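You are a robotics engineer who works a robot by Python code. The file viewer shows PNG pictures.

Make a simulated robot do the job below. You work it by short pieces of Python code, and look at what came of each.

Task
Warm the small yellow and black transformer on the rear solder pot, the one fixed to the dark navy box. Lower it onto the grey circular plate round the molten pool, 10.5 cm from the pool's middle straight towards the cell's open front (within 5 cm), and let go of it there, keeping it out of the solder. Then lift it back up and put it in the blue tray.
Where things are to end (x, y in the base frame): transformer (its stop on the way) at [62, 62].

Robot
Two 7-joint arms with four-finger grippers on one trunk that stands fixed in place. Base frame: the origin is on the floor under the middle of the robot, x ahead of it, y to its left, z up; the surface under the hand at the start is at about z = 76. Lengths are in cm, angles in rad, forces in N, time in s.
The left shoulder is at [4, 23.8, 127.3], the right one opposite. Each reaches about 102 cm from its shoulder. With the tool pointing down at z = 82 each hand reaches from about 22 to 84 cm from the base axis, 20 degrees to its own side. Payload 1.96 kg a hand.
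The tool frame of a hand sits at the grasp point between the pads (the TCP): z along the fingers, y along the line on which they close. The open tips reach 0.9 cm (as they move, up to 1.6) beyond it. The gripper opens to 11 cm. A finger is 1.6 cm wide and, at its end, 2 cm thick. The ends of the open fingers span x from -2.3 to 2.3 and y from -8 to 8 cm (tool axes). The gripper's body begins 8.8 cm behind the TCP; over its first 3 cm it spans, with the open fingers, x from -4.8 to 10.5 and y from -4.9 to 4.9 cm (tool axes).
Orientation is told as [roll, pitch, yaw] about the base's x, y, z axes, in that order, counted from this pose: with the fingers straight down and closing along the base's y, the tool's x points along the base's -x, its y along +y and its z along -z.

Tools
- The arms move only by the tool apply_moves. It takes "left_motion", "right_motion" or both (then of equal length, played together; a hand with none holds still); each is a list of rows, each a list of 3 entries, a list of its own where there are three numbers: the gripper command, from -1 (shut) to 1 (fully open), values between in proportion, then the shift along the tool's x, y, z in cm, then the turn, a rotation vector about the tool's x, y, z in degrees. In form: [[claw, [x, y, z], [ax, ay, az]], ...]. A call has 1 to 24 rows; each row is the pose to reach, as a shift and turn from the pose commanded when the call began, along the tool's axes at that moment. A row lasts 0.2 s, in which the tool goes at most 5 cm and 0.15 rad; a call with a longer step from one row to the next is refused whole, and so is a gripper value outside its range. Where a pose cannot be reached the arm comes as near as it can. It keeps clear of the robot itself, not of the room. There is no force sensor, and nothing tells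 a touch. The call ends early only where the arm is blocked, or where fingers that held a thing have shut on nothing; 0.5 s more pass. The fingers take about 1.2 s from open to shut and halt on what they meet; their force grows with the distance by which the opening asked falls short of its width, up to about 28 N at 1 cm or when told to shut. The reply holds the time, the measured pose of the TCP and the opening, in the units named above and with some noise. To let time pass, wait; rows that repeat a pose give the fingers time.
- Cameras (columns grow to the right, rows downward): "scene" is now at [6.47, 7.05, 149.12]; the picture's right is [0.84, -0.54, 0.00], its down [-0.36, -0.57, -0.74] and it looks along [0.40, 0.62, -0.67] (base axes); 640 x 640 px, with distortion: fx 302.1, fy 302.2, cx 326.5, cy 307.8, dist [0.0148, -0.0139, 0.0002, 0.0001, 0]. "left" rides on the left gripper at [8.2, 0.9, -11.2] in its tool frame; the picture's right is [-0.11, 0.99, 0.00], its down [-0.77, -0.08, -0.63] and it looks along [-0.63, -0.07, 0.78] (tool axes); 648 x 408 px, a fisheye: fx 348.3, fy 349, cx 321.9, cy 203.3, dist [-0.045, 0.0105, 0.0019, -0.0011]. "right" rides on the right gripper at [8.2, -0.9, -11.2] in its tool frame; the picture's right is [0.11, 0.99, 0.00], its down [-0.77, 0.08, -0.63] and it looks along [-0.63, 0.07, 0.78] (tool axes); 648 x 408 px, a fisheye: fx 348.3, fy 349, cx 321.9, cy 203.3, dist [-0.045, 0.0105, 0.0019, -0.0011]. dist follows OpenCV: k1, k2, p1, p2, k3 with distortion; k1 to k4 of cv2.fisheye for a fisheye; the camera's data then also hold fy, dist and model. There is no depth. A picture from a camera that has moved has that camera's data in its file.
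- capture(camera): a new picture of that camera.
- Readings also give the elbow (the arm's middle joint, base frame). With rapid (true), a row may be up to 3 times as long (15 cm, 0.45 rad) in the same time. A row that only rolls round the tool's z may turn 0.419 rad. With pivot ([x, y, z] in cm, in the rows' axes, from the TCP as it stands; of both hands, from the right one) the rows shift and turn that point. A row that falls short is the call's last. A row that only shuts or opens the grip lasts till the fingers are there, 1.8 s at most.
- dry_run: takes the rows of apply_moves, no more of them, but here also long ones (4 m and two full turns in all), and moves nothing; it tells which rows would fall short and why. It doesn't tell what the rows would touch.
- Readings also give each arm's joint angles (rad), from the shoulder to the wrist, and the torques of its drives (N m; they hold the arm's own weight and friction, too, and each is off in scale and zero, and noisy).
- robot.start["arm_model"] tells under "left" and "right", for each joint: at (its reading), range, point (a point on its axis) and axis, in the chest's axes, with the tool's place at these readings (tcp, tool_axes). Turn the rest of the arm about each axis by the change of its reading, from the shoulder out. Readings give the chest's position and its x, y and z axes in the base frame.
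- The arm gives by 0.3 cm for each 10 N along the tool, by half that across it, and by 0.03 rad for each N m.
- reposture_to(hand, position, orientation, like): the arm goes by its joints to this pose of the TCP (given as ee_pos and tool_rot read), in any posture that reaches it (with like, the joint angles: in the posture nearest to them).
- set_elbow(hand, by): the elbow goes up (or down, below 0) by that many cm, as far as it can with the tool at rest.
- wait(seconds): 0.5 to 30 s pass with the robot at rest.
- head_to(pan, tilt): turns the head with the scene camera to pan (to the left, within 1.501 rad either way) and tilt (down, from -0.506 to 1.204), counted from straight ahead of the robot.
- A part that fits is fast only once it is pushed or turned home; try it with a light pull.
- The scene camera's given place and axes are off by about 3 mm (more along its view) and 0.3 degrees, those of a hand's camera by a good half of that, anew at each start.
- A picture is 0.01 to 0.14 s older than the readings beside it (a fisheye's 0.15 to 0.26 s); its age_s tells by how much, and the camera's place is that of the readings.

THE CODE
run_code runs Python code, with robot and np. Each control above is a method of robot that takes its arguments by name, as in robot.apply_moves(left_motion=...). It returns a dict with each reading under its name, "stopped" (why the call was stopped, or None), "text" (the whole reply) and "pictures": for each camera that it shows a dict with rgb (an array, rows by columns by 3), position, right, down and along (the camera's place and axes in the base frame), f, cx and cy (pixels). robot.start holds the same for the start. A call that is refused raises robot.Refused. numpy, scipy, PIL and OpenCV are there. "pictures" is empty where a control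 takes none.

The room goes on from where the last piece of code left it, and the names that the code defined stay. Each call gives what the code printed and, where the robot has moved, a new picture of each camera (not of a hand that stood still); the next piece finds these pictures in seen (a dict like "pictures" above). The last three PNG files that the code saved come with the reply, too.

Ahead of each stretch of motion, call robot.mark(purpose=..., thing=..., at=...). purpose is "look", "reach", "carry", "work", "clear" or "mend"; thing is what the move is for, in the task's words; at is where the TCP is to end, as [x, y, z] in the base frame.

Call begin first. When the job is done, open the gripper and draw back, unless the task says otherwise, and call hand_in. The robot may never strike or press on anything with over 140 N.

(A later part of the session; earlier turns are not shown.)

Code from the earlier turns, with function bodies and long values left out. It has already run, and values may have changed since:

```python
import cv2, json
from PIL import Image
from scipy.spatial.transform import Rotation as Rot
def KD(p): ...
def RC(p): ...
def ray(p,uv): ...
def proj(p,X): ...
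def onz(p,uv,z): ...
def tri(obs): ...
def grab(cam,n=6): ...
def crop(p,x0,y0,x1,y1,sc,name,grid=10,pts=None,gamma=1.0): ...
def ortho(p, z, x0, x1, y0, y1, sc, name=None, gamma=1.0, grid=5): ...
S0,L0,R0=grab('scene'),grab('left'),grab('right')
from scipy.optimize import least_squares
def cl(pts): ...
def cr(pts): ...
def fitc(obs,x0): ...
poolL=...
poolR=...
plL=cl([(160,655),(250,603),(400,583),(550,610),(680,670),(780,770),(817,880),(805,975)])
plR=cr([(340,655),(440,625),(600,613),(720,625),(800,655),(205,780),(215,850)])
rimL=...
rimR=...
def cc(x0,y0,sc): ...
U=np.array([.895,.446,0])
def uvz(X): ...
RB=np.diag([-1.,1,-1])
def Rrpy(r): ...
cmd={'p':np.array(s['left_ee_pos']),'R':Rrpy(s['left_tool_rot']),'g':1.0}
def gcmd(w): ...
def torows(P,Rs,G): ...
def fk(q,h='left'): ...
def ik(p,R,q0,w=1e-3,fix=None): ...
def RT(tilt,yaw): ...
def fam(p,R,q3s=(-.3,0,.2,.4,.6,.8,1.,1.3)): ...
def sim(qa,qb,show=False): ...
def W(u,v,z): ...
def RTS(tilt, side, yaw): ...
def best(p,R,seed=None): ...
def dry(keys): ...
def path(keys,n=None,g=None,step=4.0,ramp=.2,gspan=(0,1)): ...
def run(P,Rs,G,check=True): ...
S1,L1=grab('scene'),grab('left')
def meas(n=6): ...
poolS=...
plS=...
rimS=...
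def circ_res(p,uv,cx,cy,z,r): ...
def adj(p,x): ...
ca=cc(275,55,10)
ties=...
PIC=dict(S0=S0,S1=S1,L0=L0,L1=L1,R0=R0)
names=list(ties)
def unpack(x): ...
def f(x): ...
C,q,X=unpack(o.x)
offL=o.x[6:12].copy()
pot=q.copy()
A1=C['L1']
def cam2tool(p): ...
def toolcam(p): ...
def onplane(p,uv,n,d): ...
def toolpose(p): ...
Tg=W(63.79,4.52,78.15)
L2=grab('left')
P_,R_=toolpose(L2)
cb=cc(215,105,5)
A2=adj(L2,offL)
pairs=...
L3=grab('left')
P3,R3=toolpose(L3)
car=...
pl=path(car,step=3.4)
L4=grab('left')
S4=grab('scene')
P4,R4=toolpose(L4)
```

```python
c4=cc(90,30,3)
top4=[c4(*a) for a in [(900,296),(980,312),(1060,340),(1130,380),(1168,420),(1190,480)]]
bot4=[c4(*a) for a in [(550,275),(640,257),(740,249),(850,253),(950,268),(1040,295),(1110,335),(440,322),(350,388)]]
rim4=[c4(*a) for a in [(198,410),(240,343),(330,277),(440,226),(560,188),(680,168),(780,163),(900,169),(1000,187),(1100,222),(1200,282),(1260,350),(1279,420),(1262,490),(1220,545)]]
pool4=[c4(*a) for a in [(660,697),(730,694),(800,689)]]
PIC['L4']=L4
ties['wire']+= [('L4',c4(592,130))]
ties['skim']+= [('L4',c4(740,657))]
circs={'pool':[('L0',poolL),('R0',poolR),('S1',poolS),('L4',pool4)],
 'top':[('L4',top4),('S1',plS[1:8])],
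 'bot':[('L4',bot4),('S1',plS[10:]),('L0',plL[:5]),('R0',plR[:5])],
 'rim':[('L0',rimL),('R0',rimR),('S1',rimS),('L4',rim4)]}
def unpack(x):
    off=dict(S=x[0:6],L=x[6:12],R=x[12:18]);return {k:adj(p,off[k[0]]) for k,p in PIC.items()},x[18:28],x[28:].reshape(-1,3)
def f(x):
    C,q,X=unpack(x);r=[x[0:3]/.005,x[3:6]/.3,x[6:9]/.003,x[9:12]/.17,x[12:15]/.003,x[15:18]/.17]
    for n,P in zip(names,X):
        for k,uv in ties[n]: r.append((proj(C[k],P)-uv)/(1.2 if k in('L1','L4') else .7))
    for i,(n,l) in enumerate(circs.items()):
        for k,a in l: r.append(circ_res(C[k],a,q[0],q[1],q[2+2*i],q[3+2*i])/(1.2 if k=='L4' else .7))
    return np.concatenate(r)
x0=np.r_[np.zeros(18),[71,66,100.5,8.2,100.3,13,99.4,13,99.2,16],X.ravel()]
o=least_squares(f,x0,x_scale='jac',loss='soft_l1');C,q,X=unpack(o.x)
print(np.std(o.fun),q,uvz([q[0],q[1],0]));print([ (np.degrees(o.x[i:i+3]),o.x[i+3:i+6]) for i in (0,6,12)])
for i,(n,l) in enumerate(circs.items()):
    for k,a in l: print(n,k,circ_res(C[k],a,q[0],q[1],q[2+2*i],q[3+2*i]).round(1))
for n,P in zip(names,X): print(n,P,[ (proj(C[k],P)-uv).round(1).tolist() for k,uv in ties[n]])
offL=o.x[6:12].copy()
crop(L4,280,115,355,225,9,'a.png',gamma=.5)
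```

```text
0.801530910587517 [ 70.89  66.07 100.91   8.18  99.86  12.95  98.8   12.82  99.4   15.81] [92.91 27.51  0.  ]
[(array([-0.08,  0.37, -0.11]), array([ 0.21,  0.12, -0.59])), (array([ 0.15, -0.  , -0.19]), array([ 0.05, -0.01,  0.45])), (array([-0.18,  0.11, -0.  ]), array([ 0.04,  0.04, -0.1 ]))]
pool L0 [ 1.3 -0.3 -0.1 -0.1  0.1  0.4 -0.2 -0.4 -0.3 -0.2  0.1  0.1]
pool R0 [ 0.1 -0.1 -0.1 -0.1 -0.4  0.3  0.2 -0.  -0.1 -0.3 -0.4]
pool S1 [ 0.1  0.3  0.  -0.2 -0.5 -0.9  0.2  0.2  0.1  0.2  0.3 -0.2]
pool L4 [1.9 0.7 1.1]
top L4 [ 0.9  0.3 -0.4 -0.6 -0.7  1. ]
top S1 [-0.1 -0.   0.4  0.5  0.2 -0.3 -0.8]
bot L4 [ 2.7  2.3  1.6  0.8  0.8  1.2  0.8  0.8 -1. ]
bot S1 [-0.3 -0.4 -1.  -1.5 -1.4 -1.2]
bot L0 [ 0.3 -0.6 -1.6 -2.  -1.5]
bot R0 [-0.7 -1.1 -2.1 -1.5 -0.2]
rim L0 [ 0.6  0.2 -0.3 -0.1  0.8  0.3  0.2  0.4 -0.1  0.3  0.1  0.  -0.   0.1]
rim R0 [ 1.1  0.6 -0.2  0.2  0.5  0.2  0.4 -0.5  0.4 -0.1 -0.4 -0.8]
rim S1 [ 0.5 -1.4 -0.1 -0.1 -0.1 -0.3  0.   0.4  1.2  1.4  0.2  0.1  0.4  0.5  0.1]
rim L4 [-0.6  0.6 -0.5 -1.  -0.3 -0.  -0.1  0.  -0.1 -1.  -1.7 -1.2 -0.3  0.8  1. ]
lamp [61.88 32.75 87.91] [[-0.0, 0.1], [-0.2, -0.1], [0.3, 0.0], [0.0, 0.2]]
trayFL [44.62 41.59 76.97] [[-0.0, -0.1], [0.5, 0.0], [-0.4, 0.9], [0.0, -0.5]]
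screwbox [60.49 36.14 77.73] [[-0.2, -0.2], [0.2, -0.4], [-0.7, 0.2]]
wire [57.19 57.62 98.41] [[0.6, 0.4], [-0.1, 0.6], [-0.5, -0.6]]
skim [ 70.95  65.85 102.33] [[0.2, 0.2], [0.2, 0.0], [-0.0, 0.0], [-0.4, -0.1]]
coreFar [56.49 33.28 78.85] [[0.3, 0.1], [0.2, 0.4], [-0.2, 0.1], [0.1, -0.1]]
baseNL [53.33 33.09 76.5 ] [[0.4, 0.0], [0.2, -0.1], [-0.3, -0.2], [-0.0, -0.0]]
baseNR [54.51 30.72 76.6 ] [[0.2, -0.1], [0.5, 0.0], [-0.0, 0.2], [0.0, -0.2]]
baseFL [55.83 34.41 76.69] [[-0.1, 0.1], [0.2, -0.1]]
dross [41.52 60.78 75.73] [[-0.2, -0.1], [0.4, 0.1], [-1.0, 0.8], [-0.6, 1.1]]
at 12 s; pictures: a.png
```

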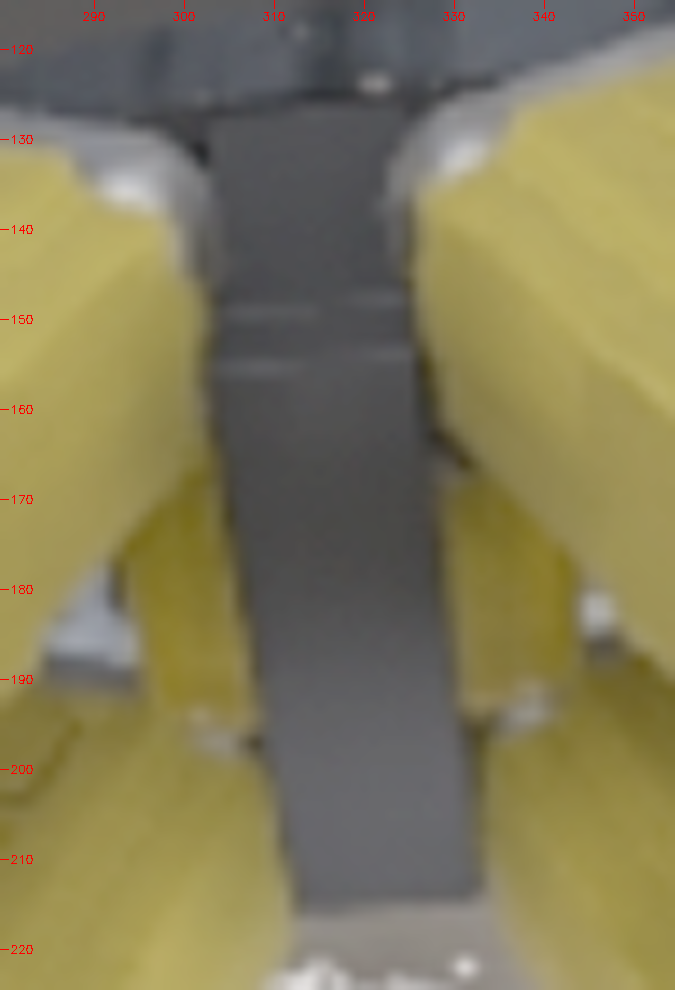

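```python
circs['top']=[('L4',top4),('S1',plS),('L0',plL),('R0',plR)];circs['bot']=[('L4',bot4)]
o=least_squares(f,x0,x_scale='jac',loss='soft_l1');C,q,X=unpack(o.x)
print(np.std(o.fun),q,uvz([q[0],q[1],0]));print([ (np.degrees(o.x[i:i+3]),o.x[i+3:i+6]) for i in (0,6,12)])
for k,a in circs['top']: print(k,circ_res(C[k],a,q[0],q[1],q[4],q[5]).round(1))
offL=o.x[6:12].copy();offS=o.x[:6].copy();pot=q.copy()
for a,b in [((405,690),(461,682)),((695,1054),(632,888)),((287,1046),(460,920))]:
    X_,e=tri([(C['L0'],cl([a])[0]),(C['R0'],cr([b])[0])]);print(X_,e,np.hypot(*(X_[:2]-q[:2])))
def polar(p,zf):
    rr=np.arange(7,14.5,.04);aa=np.radians(np.arange(90,290,.14))
    RR,AA=np.meshgrid(rr,aa,indexing='ij')
    uv=proj(p,np.c_[(q[0]+RR*np.cos(AA)).ravel(),(q[1]+RR*np.sin(AA)).ravel(),zf(RR).ravel()]).reshape(RR.shape+(2,)).astype(np.float32)
    im=cv2.remap(p['rgb'],uv[...,0],uv[...,1],cv2.INTER_CUBIC).astype(float)
    return np.clip((im-50)*2,0,255).astype(np.uint8)
cone=lambda r:q[2]+(r-q[3])*(q[4]-q[2])/(q[5]-q[3])
Image.fromarray(np.vstack([polar(C[k],cone) for k in('L0','R0','S1','L4')])).save('a.png')
crop(L4,500,20,648,240,5,'b.png',gamma=.6,grid=20)
crop(L4,270,205,380,280,10,'c.png',gamma=.8)
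```

```text
0.6959174562622306 [ 70.92  65.98 100.99   8.19  99.75  13.1   98.47  12.72  99.43  15.9 ] [92.9  27.42  0.  ]
[(array([-0.14,  0.38,  0.01]), array([ 0.18, -0.05, -0.86])), (array([ 0.03,  0.02, -0.12]), array([-0.  , -0.11,  0.33])), (array([-0.15,  0.06,  0.08]), array([ 0.02,  0.06, -0.34]))]
L4 [-0.7 -1.1 -1.8 -1.7 -1.5  0.9]
S1 [-0.2 -0.1  0.3  0.8  0.9  0.6  0.1 -0.5 -0.5  0.5  1.1  1.3  0.8  0.3  0.2  0. ]
L0 [ 0.3  0.5  0.3  0.1  0.2 -0.3 -0.6  1.4]
R0 [ 1.6  1.4  0.3  0.5  0.8 -0.4 -0.3]
[70.13 62.35 94.82] [1.19, 1.19] 3.713300796780683
[74.25 78.05 99.48] [0.66, 0.66] 12.522768516655033
[ 72.49  62.2  107.15] [1.06, 1.06] 4.093438586923812
at 12 s; pictures: a.png, b.png, c.png
```

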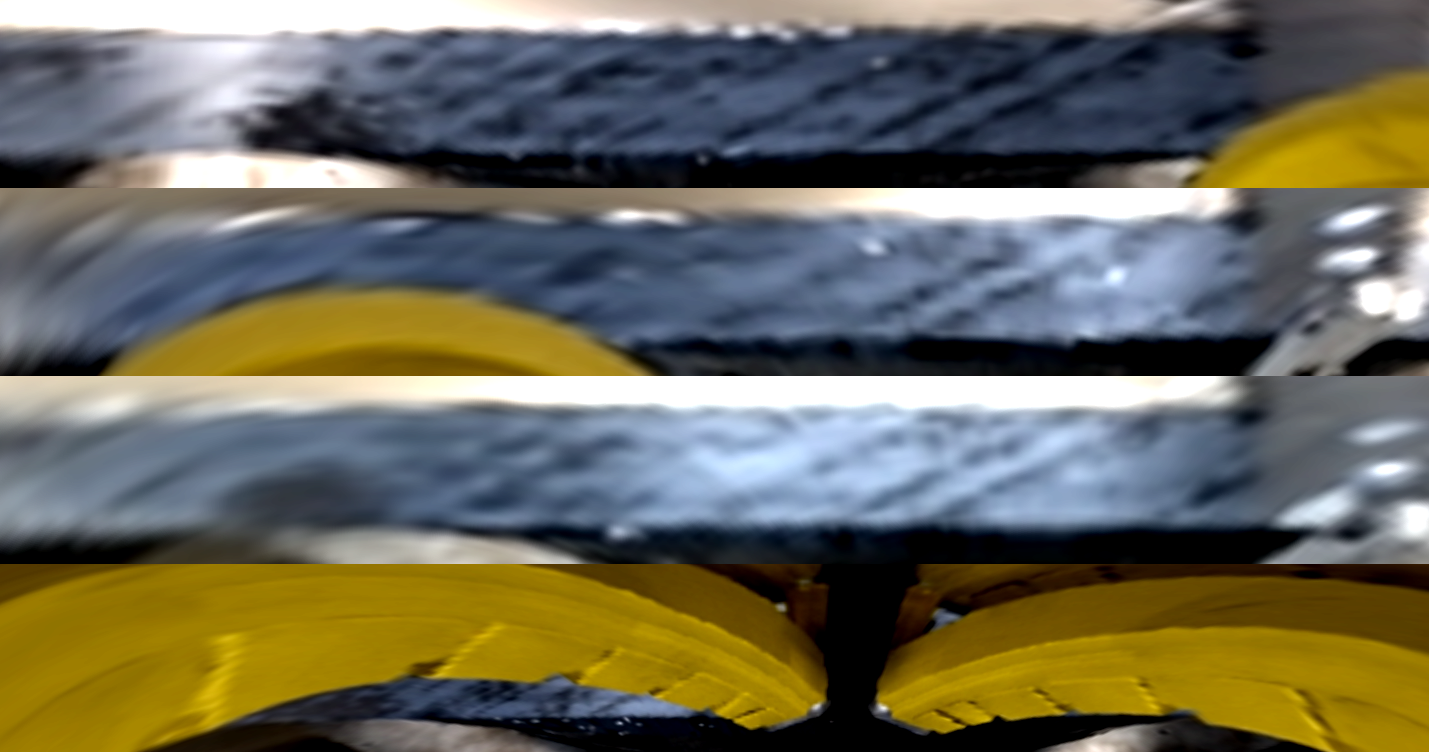

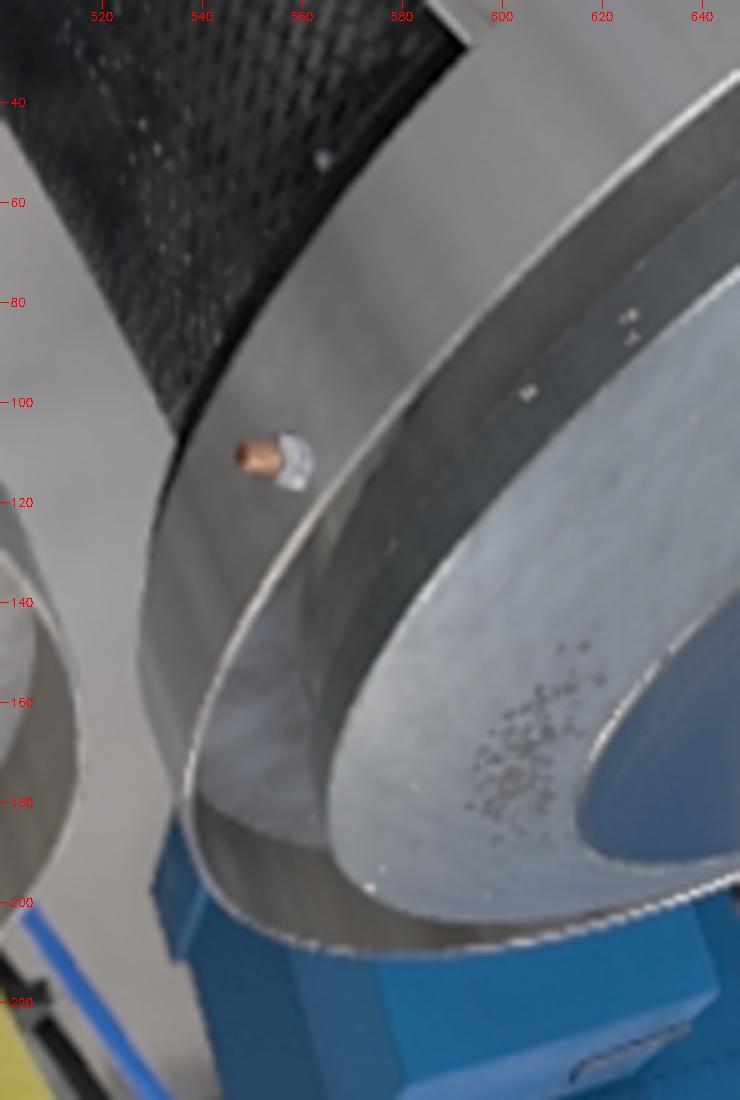

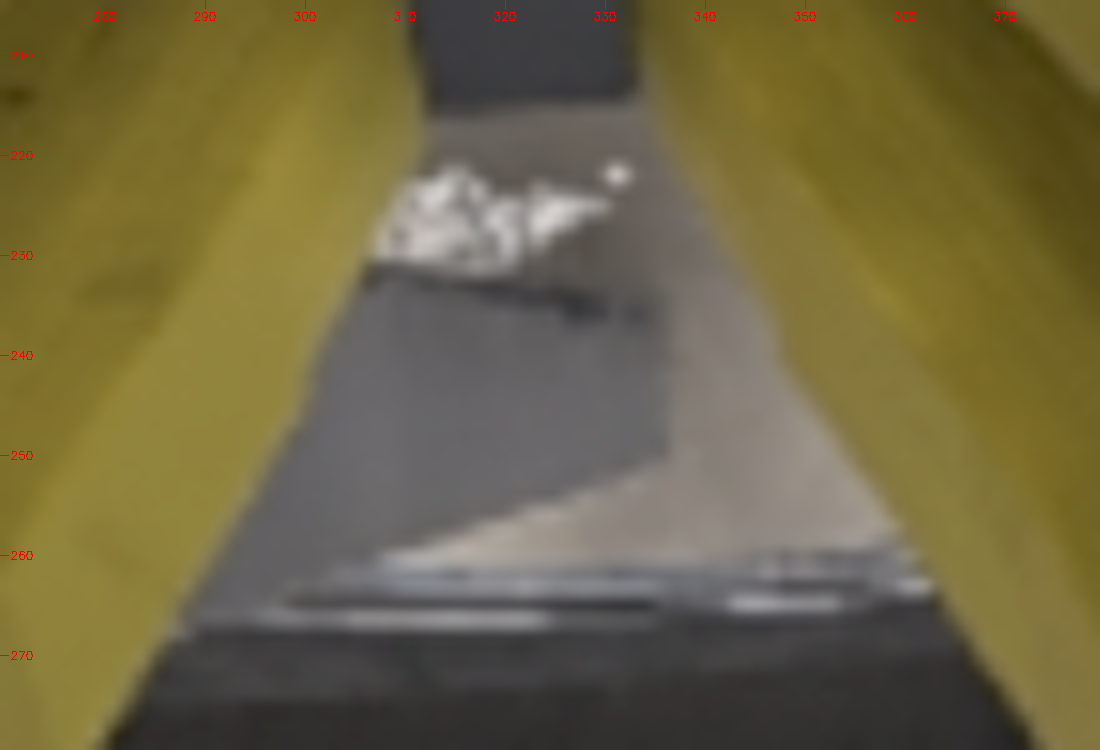

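```python
c5=cc(280,115,9);c3=cc(235,105,6)
TC=adj(toolcam(L4),offL)
A2=adj(L2,offL);A1=adj(L1,offL)
obs={'L1':[ca(346,773),ca(487,769),ca(320,438),ca(474,430),ca(303,196),ca(468,184)],
 'L2':[cb(480,605),cb(588,597),cb(430,338),cb(554,328),cb(425,158),cb(546,146)],
 'L3':[c3(457,726),c3(585,722),c3(401,353),c3(555,343),c3(410,183),c3(549,171)],
 'L4':[c5(293,910),c5(483,898),c5(211,372),c5(420,353),c5(207,120),c5(403,97)]}
def model(l,w,h): return np.array([[l/2,-w/2,0],[l/2,w/2,0],[-l/2,-w/2,0],[-l/2,w/2,0],[-l/2,-w/2,-h],[-l/2,w/2,-h]])
def f1(x):
    M=model(*x[4:7])@Rot.from_euler('z',x[3]).as_matrix().T+x[:3]
    return np.r_[(proj(A1,M)-obs['L1']).ravel(),(proj(A2,M+x[7:10])-obs['L2']).ravel(),(x[2]-78.82)/.1*.5,x[7:10]/.15*.5]
o1=least_squares(f1,[55.1,32.5,78.8,.48,3,.85,2.1,0,0,0]);print(o1.x,np.std(o1.fun));dims=o1.x[4:7]
def inhand(uv):
    def f2(x):
        Ro=RB@Rot.from_euler('yxz',x[3:6]).as_matrix()
        return np.r_[(proj(TC,model(*dims)@Ro.T+x[:3])-uv).ravel(),x[4:6]/.04]
    o2=least_squares(f2,[0,0,-.5,.17,0,0]);cov=np.linalg.inv(o2.jac.T@o2.jac)*.5**2
    Ro=RB@Rot.from_euler('yxz',o2.x[3:6]).as_matrix()
    print('top',o2.x[:3],'deg',np.degrees(o2.x[3:]),'res',np.std(o2.fun).round(2),'sd',np.sqrt(np.diag(cov)),'foot',o2.x[:3]-2.82*Ro[:,2])
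    return o2.x[:3],Ro
for k in('L2','L3','L4'): ih=inhand(obs[k])
print([onplane(TC,uv,[1,0,0],2.3) for uv in[c3(745,68),c3(565,130),c3(535,170),c3(165,125),c3(375,148),c3(405,185),c3(820,78),c3(120,147)]])
```

```text
[55.04 32.44 78.86  0.48  3.03  0.89  2.   -0.08 -0.08  0.1 ] 0.4522119544535533
top [ 0.06 -0.18 -0.69] deg [10.44 -1.2  -0.21] res 0.36 sd [0.04 0.01 0.06 0.01 0.01 0.01] foot [ 0.58 -0.23  2.08]
top [ 0.19 -0.14 -0.61] deg [ 1.96 -0.43 -1.19] res 0.29 sd [0.04 0.01 0.06 0.01 0.01 0.01] foot [ 0.29 -0.16  2.21]
top [ 0.2  -0.12 -0.05] deg [ 3.96 -1.53 -0.18] res 0.38 sd [0.04 0.01 0.07 0.01 0.01 0.01] foot [ 0.39 -0.19  2.76]
[array([2.3 , 1.66, 1.55]), array([2.3 , 0.48, 0.85]), array([2.3 , 0.29, 0.34]), array([ 2.3 , -2.17,  1.55]), array([ 2.3 , -0.71,  0.85]), array([ 2.3 , -0.5 ,  0.31]), array([2.3 , 2.13, 1.31]), array([ 2.3 , -2.44,  1.3 ])]
at 12 s; pictures: none, as the robot has not moved
```

```python
pc=np.array([pot[0],pot[1],0]);foot=pc-10.6*U;foot[2]=cone(10.6);print(foot)
Rp=RTS(18,0,26.5);Tp=foot-Rp@np.array([.39,-.19,2.8])-W(-.05,.15,.08);print(Tp,uvz(Tp))
robot.mark(purpose='carry',thing='transformer',at=[float(x) for x in Tp])
r=run(*path([(Tp+W(-.7,0,1.3),RTS(19,0,26.5)),(Tp,Rp)],n=7,ramp=.4))
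L5=grab('left');P5,R5=toolpose(L5);print(uvz(P5),uvz(r['left_ee_pos']),Rot.from_matrix(R5@RB).as_euler('xyz').round(4).tolist())
Image.fromarray(np.hstack([crop(L4,280,105,355,225,8,None,gamma=.5),crop(L5,280,105,355,225,8,None,gamma=.5)])).save('a.png')
crop(L5,170,40,490,280,4,'b.png',gamma=.7,grid=20)
```

```text
[ 61.43  61.25 100.38]
[ 61.01  61.09 103.09] [ 81.85  27.46 103.09]
stopped None | cmd [ 61.01  61.09 103.09] [-0.0, -0.314, 0.463]
clock: 13.8
left_ee_pos: [61.06, 61.13, 103.25]
left_tool_rot: [-0.001, -0.319, 0.461]
left_gripper_width: 0.84
left_joint angles: [1.079, 0.075, 0.951, 1.555, 1.475, 2.45, 1.471]
left_joint torques: [29.85, 5.07, -6.76, 2.3, 0.23, 0.03, 0.02]
left_elbow: [43.82, 29.76, 107.94]
left joints allow a turn about the tool's z of: [4.538, -1.571]
head pan, tilt: [1.005, 0.738]
[ 81.85  27.66 103.35] [ 81.91  27.48 103.25] [0.0021, -0.3179, 0.4574]
at 14 s; pictures: scene, left, a.png, b.png
```

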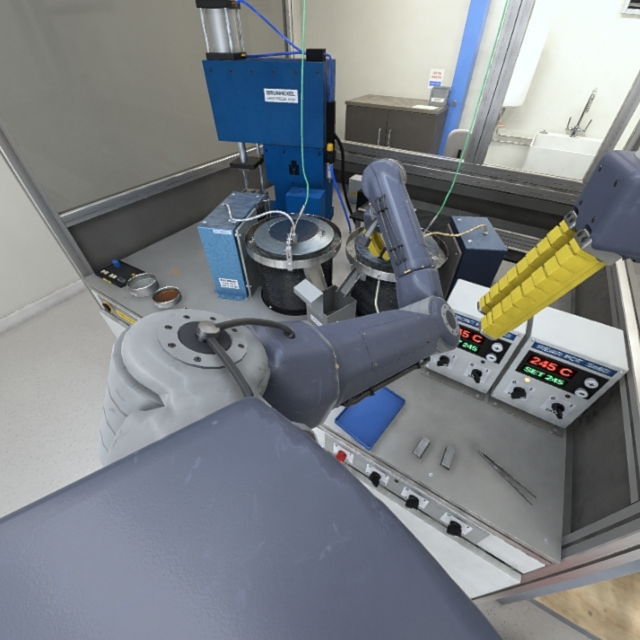

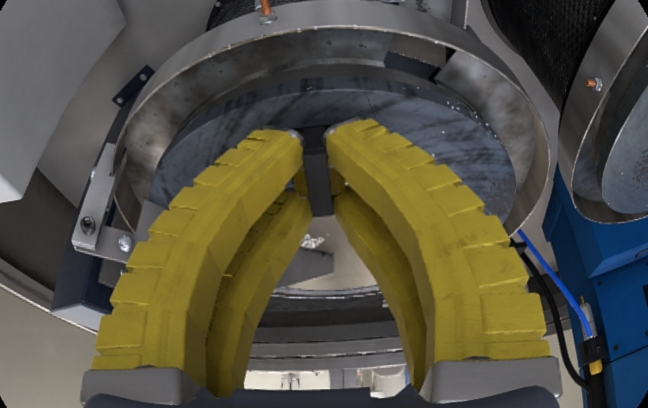

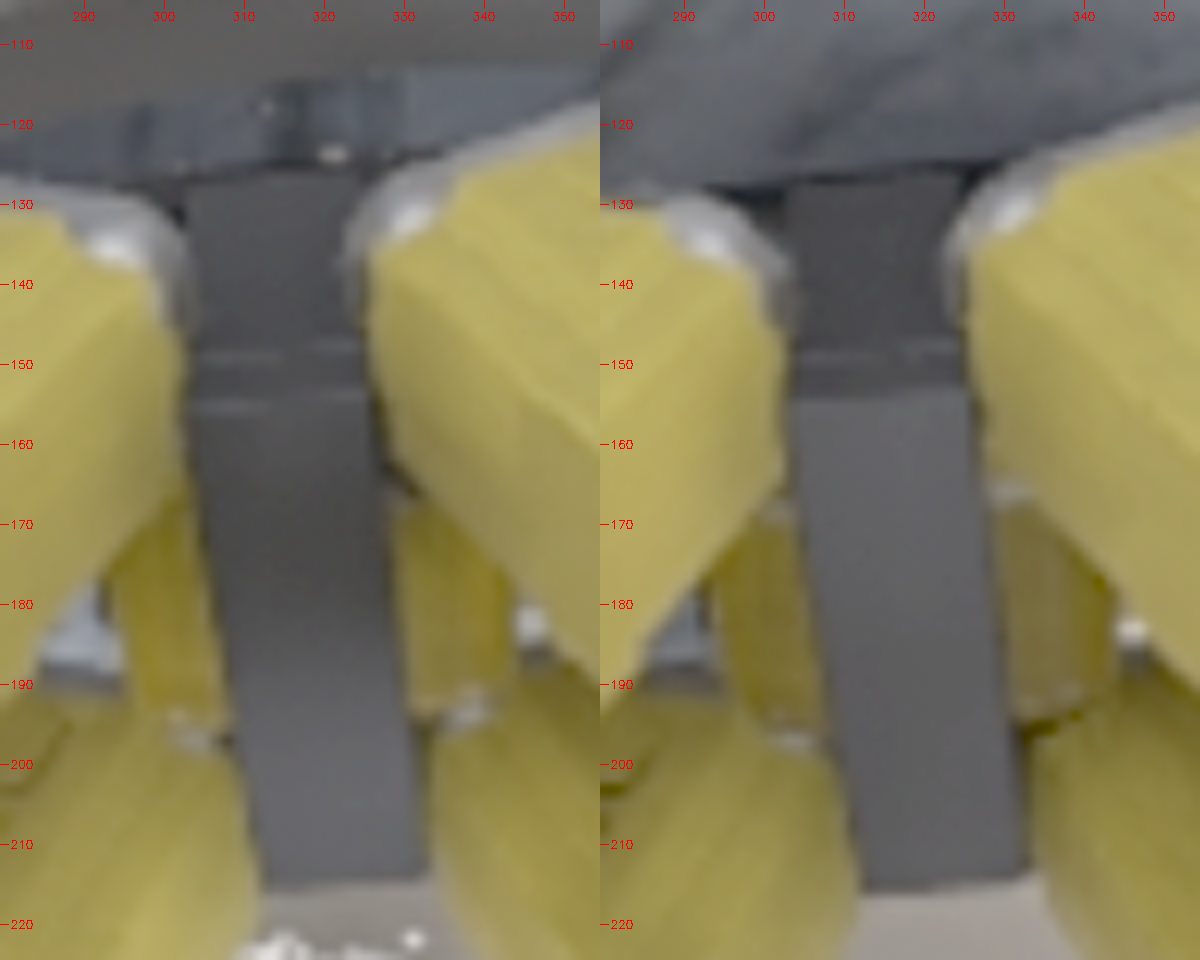

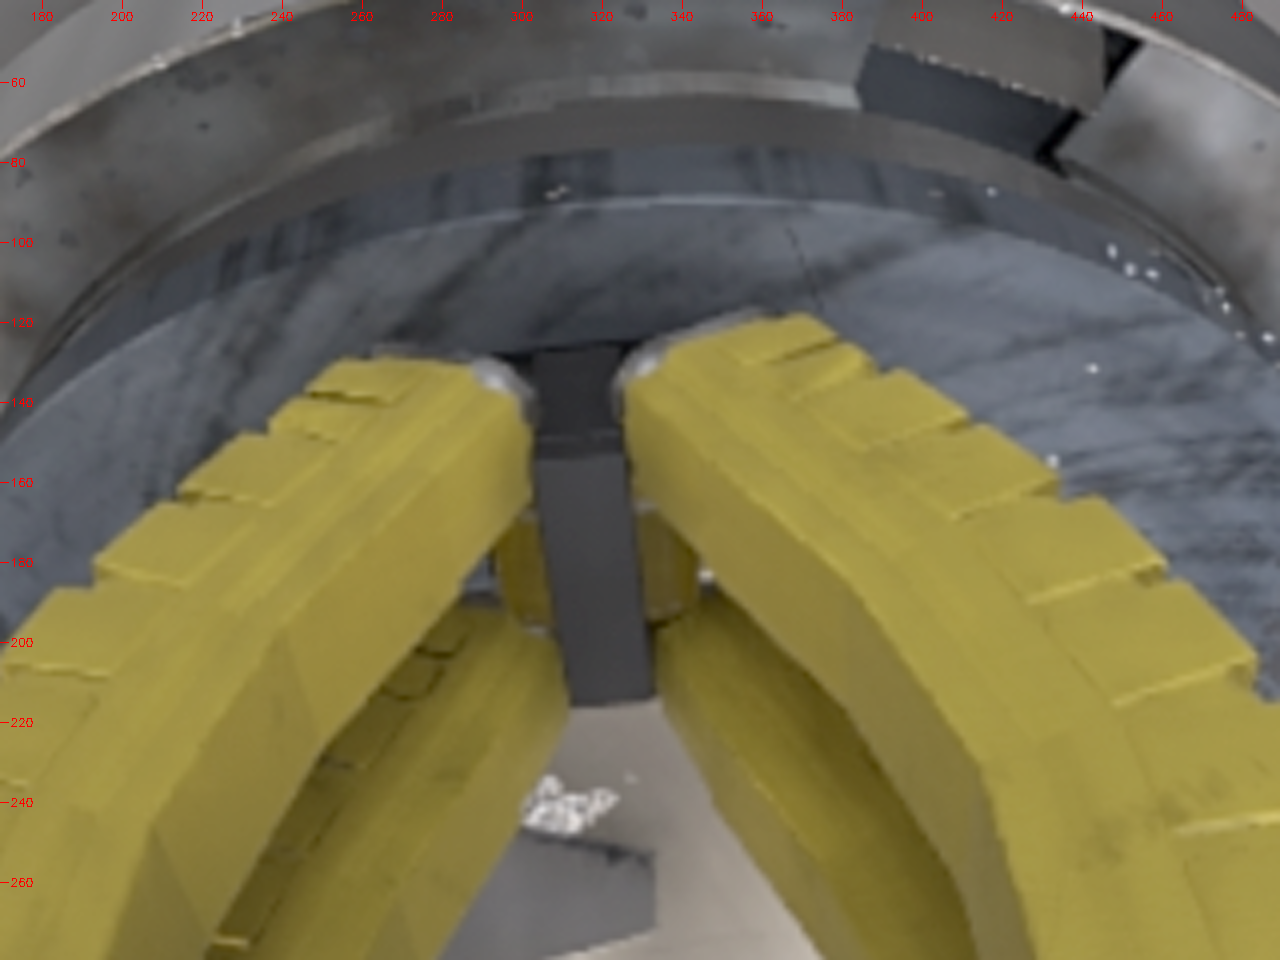

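```python
c6=cc(170,40,4);A5=adj(L5,offL);A4=adj(L4,offL)
top5=[c6(*a) for a in [(10,432),(100,360),(200,303),(300,262),(400,232),(500,211),(600,200),(700,196),(800,199),(900,210),(1000,232),(1100,267),(1200,318),(1270,368)]]
oo=least_squares(lambda x:circ_res(A5,top5,x[0],x[1],x[2],pot[5]),[pot[0],pot[1],99.7]);print('r fixed',oo.x,np.std(oo.fun))
oo=least_squares(lambda x:np.r_[circ_res(A5,top5,*x),circ_res(A4,top4,*x)],[pot[0],pot[1],99.7,13]);print('two views',oo.x,np.std(oo.fun))
for a,b in [((321,123.8),c6(556,193)),(c4(948,281),c6(990,190)),(c4(1028,296),c6(1130,268)),(c4(1046,297),c6(1151,273)),(c4(740,657),c6(655,928)),(c4(725,577),c6(631,777))]:
    X_,e=tri([(A4,a),(A5,b)]);print(X_,e,np.hypot(*(X_[:2]-pot[:2])).round(2))
ft=P5+R5@np.array([.39,-.19,2.8]);print('foot',ft,np.hypot(*(ft[:2]-pot[:2])),cone(np.hypot(*(ft[:2]-pot[:2]))))
print(fk(r['left_joint angles'])[0])
```

```text
r fixed [70.89 66.06 99.69] 0.20832935746834322
two views [ 70.04  65.68 100.19  12.56] 0.4640879019174443
[59.14 60.12 99.6 ] [0.0, 0.0] 13.15
[57.29 64.32 99.81] [0.04, 0.04] 13.73
[58.42 67.49 98.45] [0.03, 0.03] 12.59
[58.48 68.04 98.25] [0.02, 0.02] 12.61
[ 71.98  66.31 101.94] [0.0, 0.0] 1.11
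[ 67.84  64.22 101.31] [0.04, 0.04] 3.54
foot [ 61.46  61.32 100.57] 10.545471955367733 100.39868950856935
[ 60.99  61.12 103.38]
at 14 s; pictures: none, as the robot has not moved
```

```python
p=cmd['p']+np.array([0,0,-.1])
robot.mark(purpose='clear',thing='transformer',at=[float(x) for x in p])
ws=[.8,1.4,2.0,2.7,3.6,4.8,6.0]
r=run([p]*len(ws),[cmd['R']]*len(ws),[gcmd(w) for w in ws],check=False)
L6=grab('left');P6,R6=toolpose(L6);print(uvz(P6),uvz(r['left_ee_pos']))
crop(L6,225,75,415,245,6,'a.png',gamma=.6)
```

```text
stopped None | cmd [ 61.01  61.09 102.99] [-0.0, -0.314, 0.463]
clock: 44.5
left_ee_pos: [60.99, 61.18, 103.23]
left_tool_rot: [0.004, -0.316, 0.46]
left_gripper_width: 1.08
left_joint angles: [1.077, 0.075, 0.949, 1.552, 1.475, 2.443, 1.48]
left_joint torques: [29.6, 5.22, -6.55, 2.22, 0.08, 0.01, 0.02]
left_elbow: [43.6, 30.0, 108.3]
left joints allow a turn about the tool's z of: [4.538, -1.571]
head pan, tilt: [1.005, 0.738]
[ 81.82  27.55 103.27] [ 81.87  27.55 103.23]
at 45 s; pictures: scene, a.png
```

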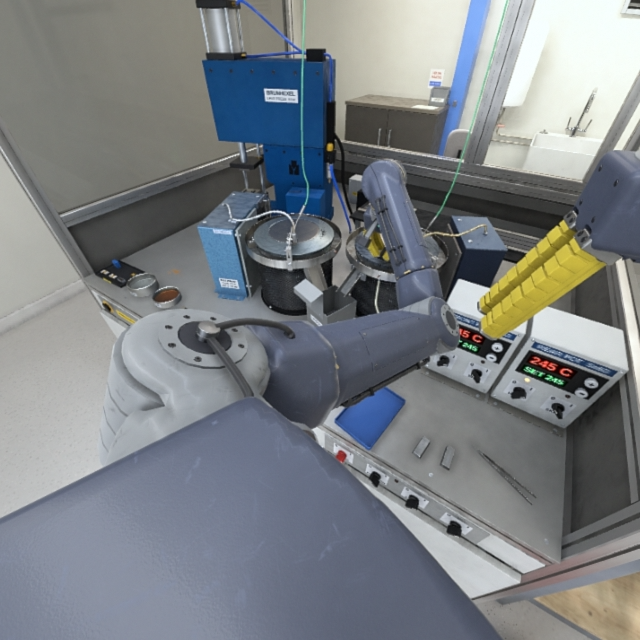

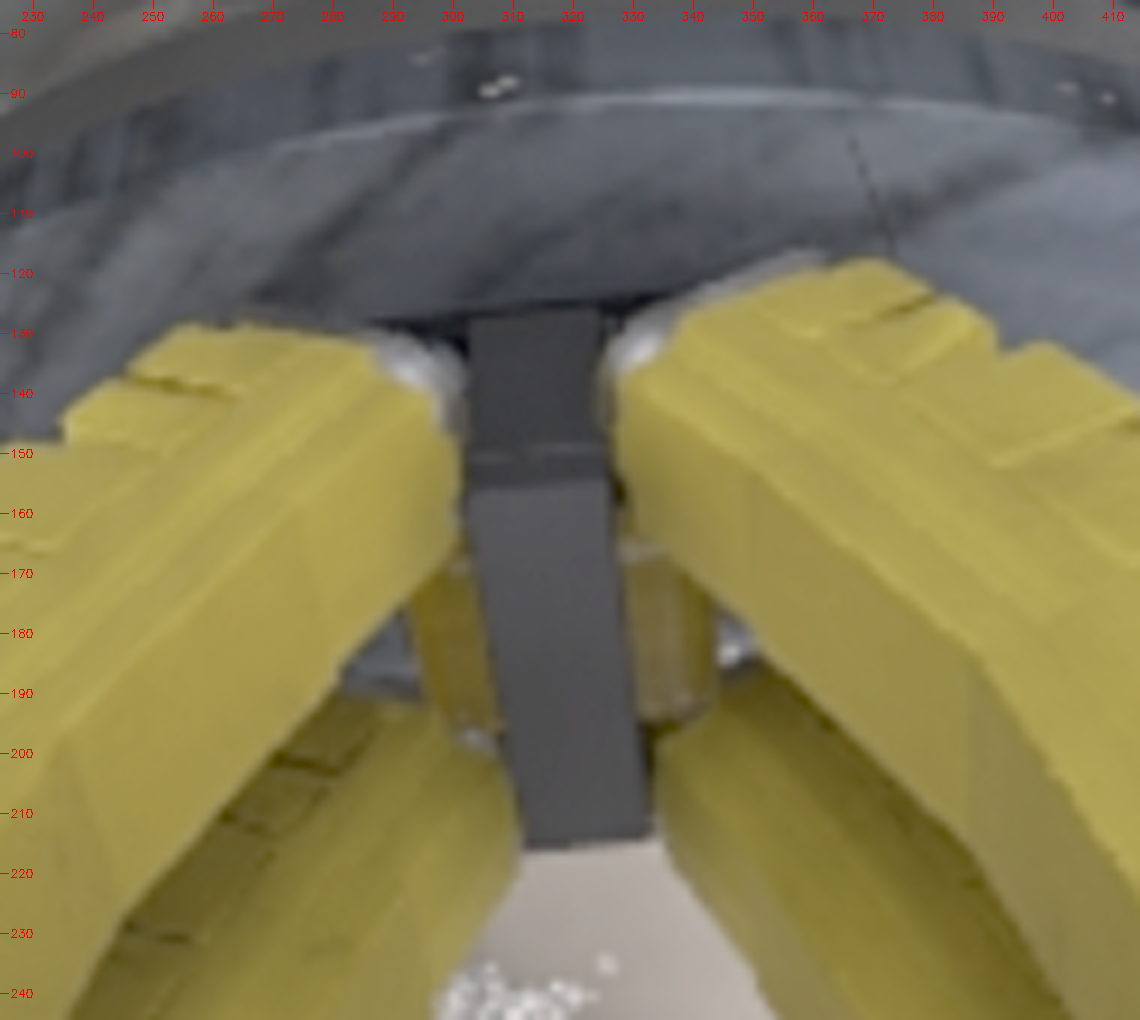

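```python
print(r['text'])
c=robot.capture(camera='left');print({k:v for k,v in c.items() if k!='pictures'})
L7=grab('left',3)
Image.fromarray(np.hstack([crop(L5,275,105,360,225,6,None,gamma=.5),crop(L6,275,105,360,225,6,None,gamma=.5),crop(L7,275,105,360,225,6,None,gamma=.5)])).save('a.png')
Image.fromarray(np.vstack([L5['rgb'],L7['rgb']])).save('b.png')
```

```text
clock: 44.5
left_ee_pos: [60.99, 61.18, 103.23]
left_tool_rot: [0.004, -0.316, 0.46]
left_gripper_width: 1.08
left_joint angles: [1.077, 0.075, 0.949, 1.552, 1.475, 2.443, 1.48]
left_joint torques: [29.6, 5.22, -6.55, 2.22, 0.08, 0.01, 0.02]
left_elbow: [43.6, 30.0, 108.3]
right_ee_pos: [34.96, 10.09, 129.45]
right_tool_rot: [0.001, 0.0, 0.691]
right_gripper_width: 11.01
right_joint angles: [2.08, 0.066, -1.395, 1.88, -1.658, 1.95, -2.601]
right_joint torques: [24.66, 5.18, 9.68, -5.91, 0.06, 0.08, 0.38]
right_elbow: [42.57, -23.67, 149.53]
left joints allow a turn about the tool's z of: [4.538, -1.571]
chest position: [-0.03, 0.01, 127.36]
chest axes: [[1.0, 0.0, 0.0001], [0.0, 1.0, 0.0001], [-0.0001, -0.0001, 1.0]]
head pan, tilt: [1.005, 0.738]
{'stopped': None, 'text': 'taken', 'taken': ''}
at 47 s; pictures: a.png, b.png
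```

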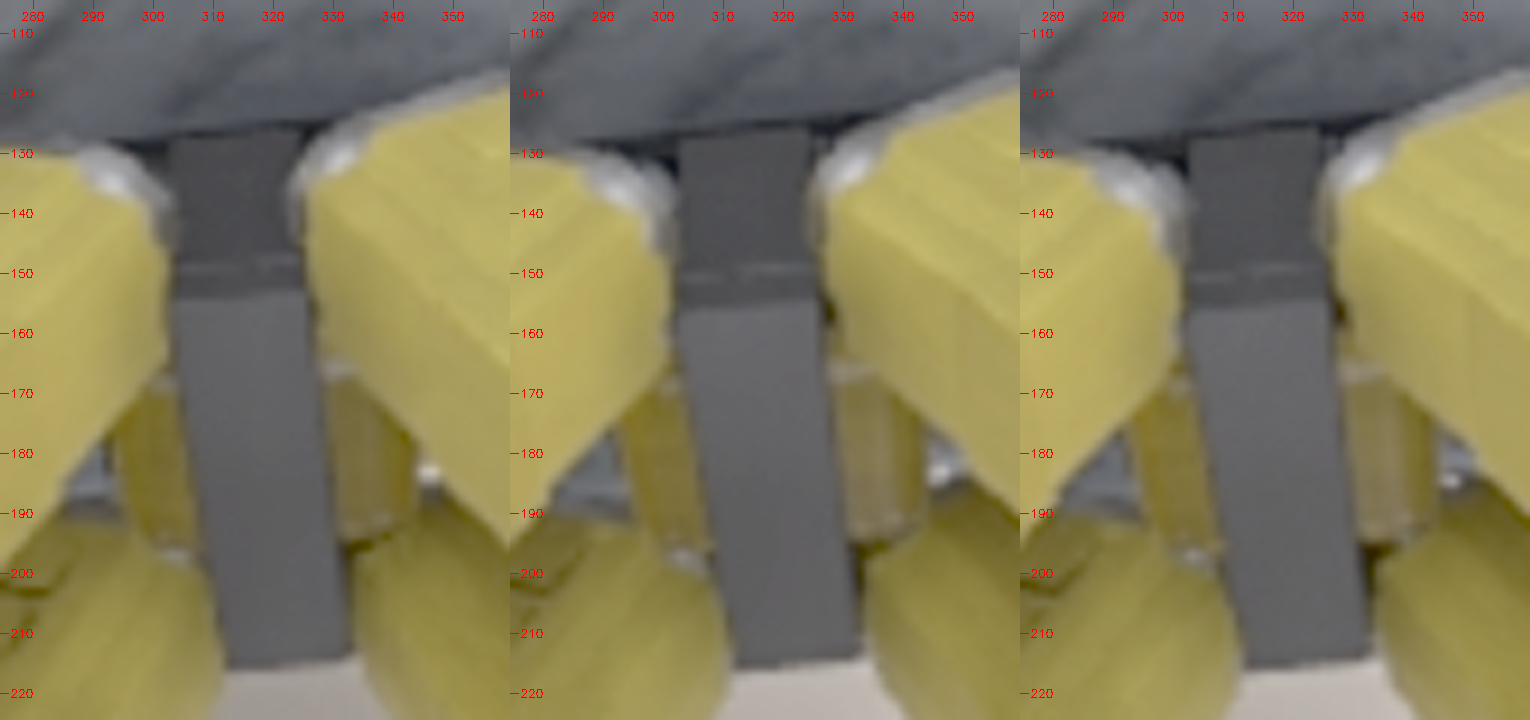

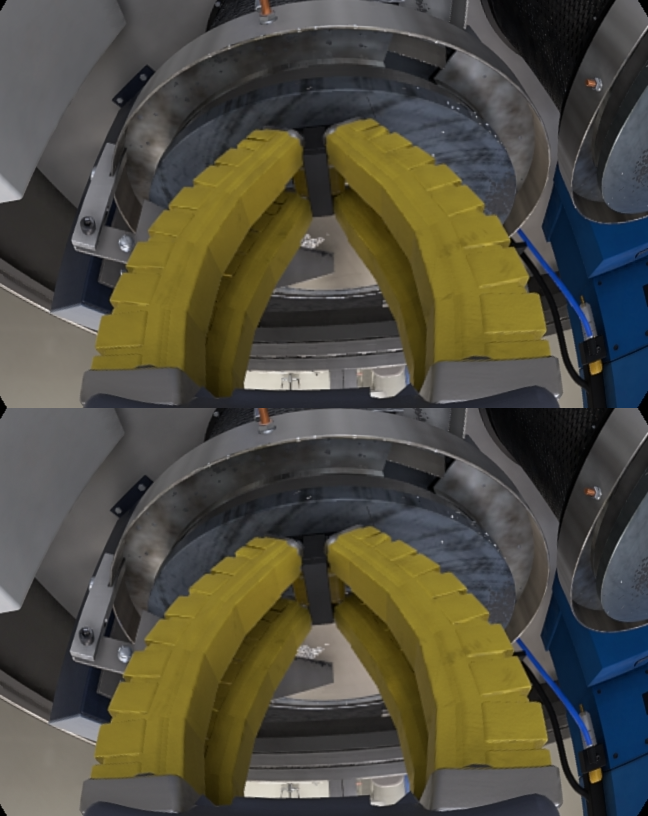

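```python
robot.mark(purpose='mend',thing='transformer',at=[float(x) for x in cmd['p']])
for i in range(2):
    r=robot.wait(seconds=2);print(r['clock'],r['left_gripper_width'],r['left_ee_pos'],r['left_joint torques'])
```

```text
49.5 1.13 [60.97, 61.18, 103.22] [29.88, 4.87, -7.05, 1.8, 0.32, 0.11, 0.04]
51.5 1.13 [60.97, 61.16, 103.21] [30.47, 5.17, -6.67, 2.29, 0.05, 0.1, -0.03]
at 52 s; pictures: scene
```

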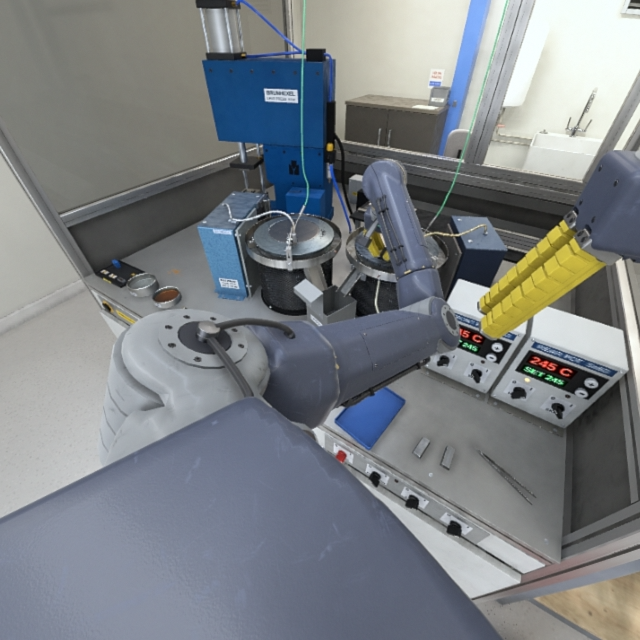

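```python
robot.mark(purpose='mend',thing='transformer',at=[float(x) for x in cmd['p']])
r=run([cmd['p']],[cmd['R']],[1.0],check=False)
L7=grab('left',2)
crop(L7,205,55,435,245,5,'a.png',gamma=.6)
```

```text
stopped None | cmd [ 61.01  61.09 102.99] [-0.0, -0.314, 0.463]
clock: 57.6
left_ee_pos: [60.94, 61.17, 103.2]
left_tool_rot: [0.001, -0.31, 0.46]
left_gripper_width: 1.17
left_joint angles: [1.082, 0.075, 0.956, 1.55, 1.468, 2.447, 1.475]
left_joint torques: [30.66, 4.69, -6.47, 1.78, 0.59, 0.56, 0.06]
left_elbow: [43.42, 29.94, 108.31]
left joints allow a turn about the tool's z of: [4.538, -1.571]
head pan, tilt: [1.005, 0.738]
at 58 s; pictures: scene, a.png
```

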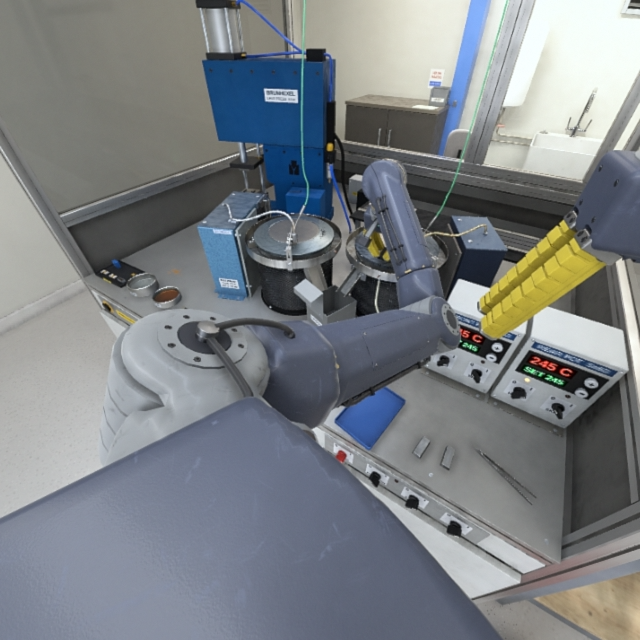

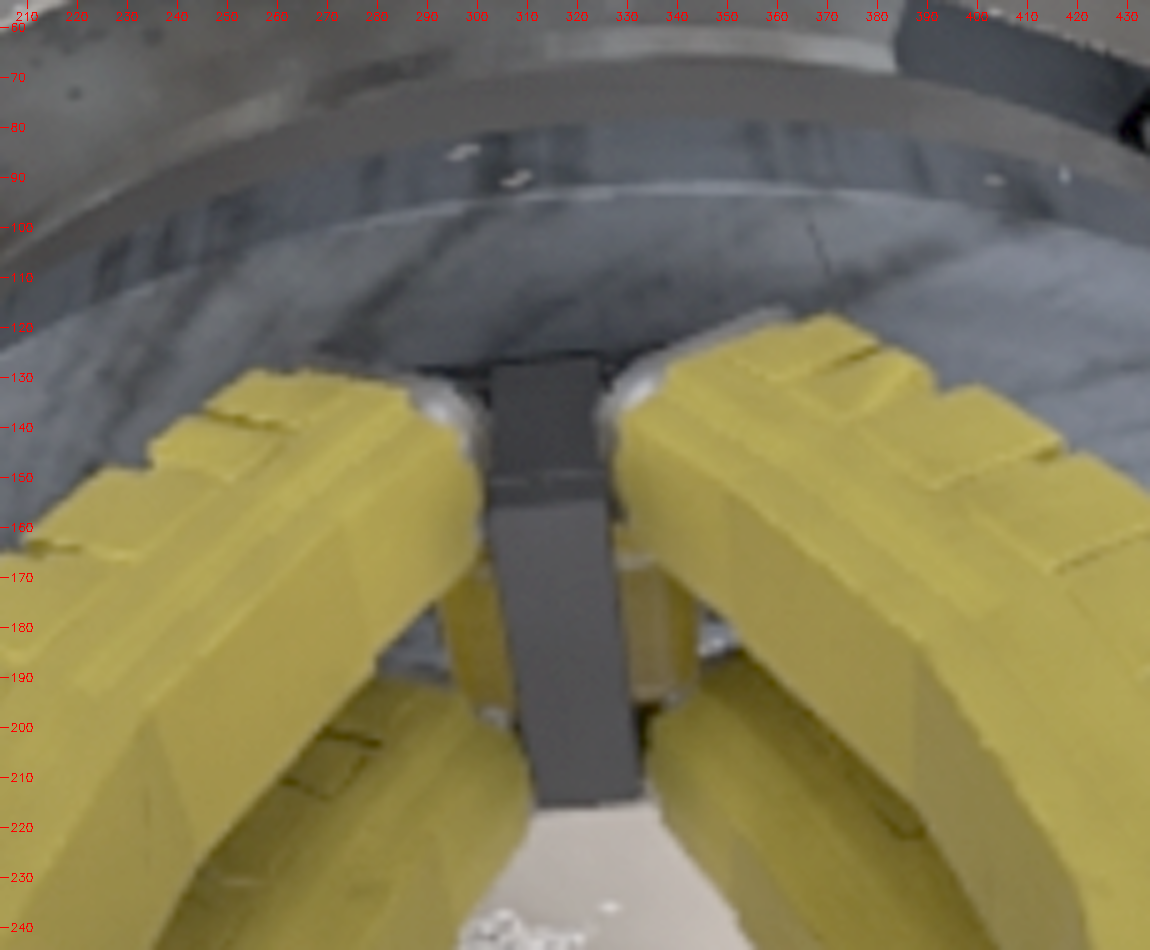

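```python
p=cmd['p']+np.array([0,0,.2])
robot.mark(purpose='mend',thing='transformer',at=[float(x) for x in p])
r=run([p],[cmd['R']],[gcmd(6)],check=False)
for i in range(6):
    if r['left_gripper_width']>3: break
    r=robot.wait(seconds=5);print(r['clock'],r['left_gripper_width'],r['left_ee_pos'],r['left_tool_rot'],r['left_joint torques'])
L7=grab('left',2)
crop(L7,205,55,435,245,5,'a.png',gamma=.6)
```

```text
stopped None | cmd [ 61.01  61.09 103.19] [-0.0, -0.314, 0.463]
clock: 59.2
left_ee_pos: [60.93, 61.06, 103.25]
left_tool_rot: [0.003, -0.312, 0.46]
left_gripper_width: 1.13
left_joint angles: [1.082, 0.073, 0.956, 1.553, 1.466, 2.447, 1.473]
left_joint torques: [32.9, 5.43, -7.82, 2.93, 0.18, 0.15, 0.0]
left_elbow: [43.97, 29.46, 108.4]
left joints allow a turn about the tool's z of: [4.538, -1.571]
head pan, tilt: [1.005, 0.738]
64.3 1.08 [60.93, 61.06, 103.28] [-0.004, -0.312, 0.462] [32.7, 5.72, -7.91, 3.03, 0.3, 0.07, 0.05]
69.4 1.11 [60.92, 61.06, 103.27] [0.001, -0.317, 0.464] [32.58, 6.13, -7.91, 3.01, 0.29, 0.09, 0.03]
74.5 6.16 [60.82, 61.18, 103.6] [0.001, -0.311, 0.462] [29.51, 3.66, -6.17, 1.33, 0.38, 0.49, -0.04]
at 74 s; pictures: scene, left, a.png
```

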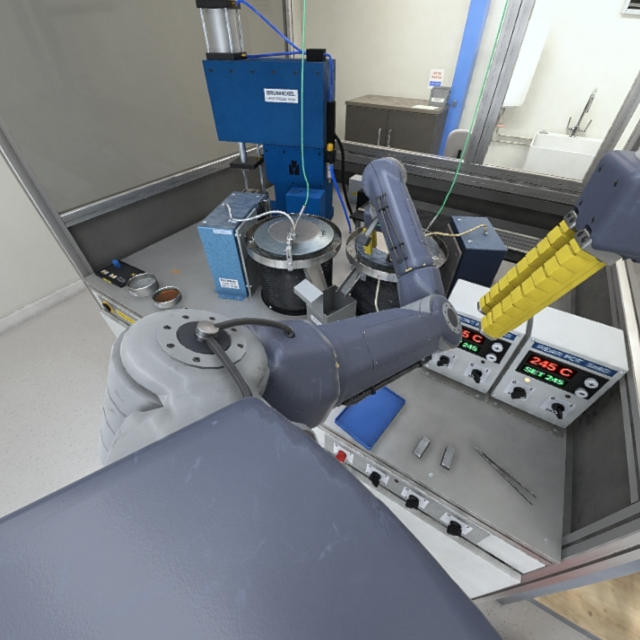

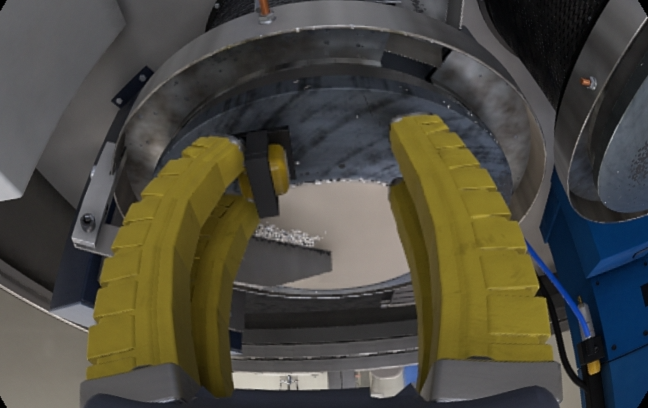

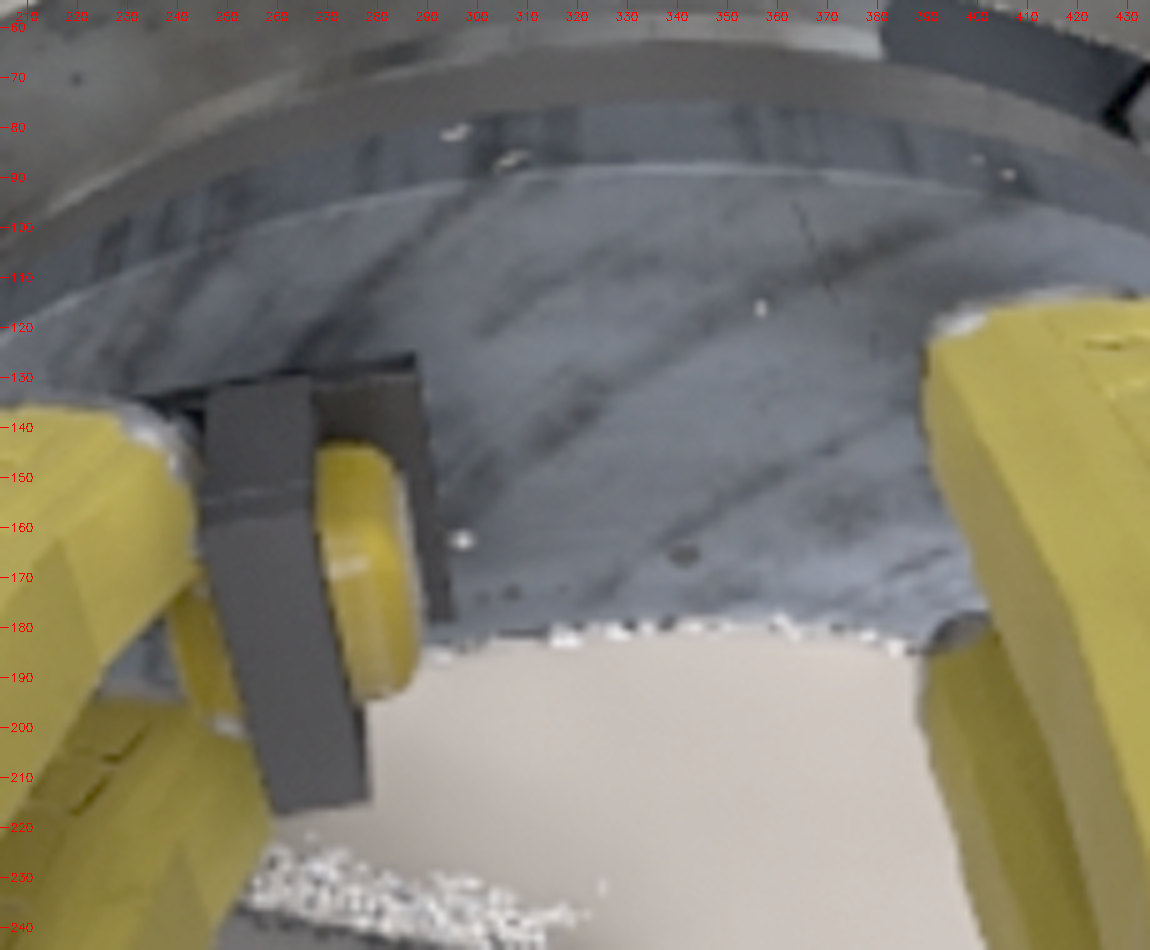

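```python
L8=grab('left',6);P8,R8=toolpose(L8)
def side(p,x=2.3,sc=50,y0=-9,y1=4,z0=-4,z1=3.6):
    ys=np.arange(y0,y1,1/sc);zs=np.arange(z0,z1,1/sc);ZZ,YY=np.meshgrid(zs,ys,indexing='ij')
    uv=proj(TC,np.c_[np.full(ZZ.size,x),YY.ravel(),ZZ.ravel()]).reshape(ZZ.shape+(2,)).astype(np.float32)
    im=cv2.remap(p['rgb'],uv[...,0],uv[...,1],cv2.INTER_CUBIC);im=(255*(im/255.)**.7).astype(np.uint8)
    for y in range(int(y0),int(y1)+1):
        cv2.putText(im,str(y),(int((y-y0)*sc)-6,12),0,.4,(255,0,0),1)
        for z in range(int(z0),int(z1)+1): cv2.drawMarker(im,(int((y-y0)*sc),int((z-z0)*sc)),(255,0,0),cv2.MARKER_CROSS,5,1)
    for z in range(int(z0),int(z1)+1): cv2.putText(im,str(z),(4,int((z-z0)*sc)+4),0,.4,(255,0,0),1)
    return im
Image.fromarray(np.vstack([np.hstack([side(L5),side(L2)]),np.hstack([side(L8),side(L0)])])).save('a.png')
crop(L8,205,112,310,228,9,'b.png',gamma=.55)
print(uvz(P8))
```

```text
[ 81.57  27.62 103.65]
at 74 s; pictures: a.png, b.png
```

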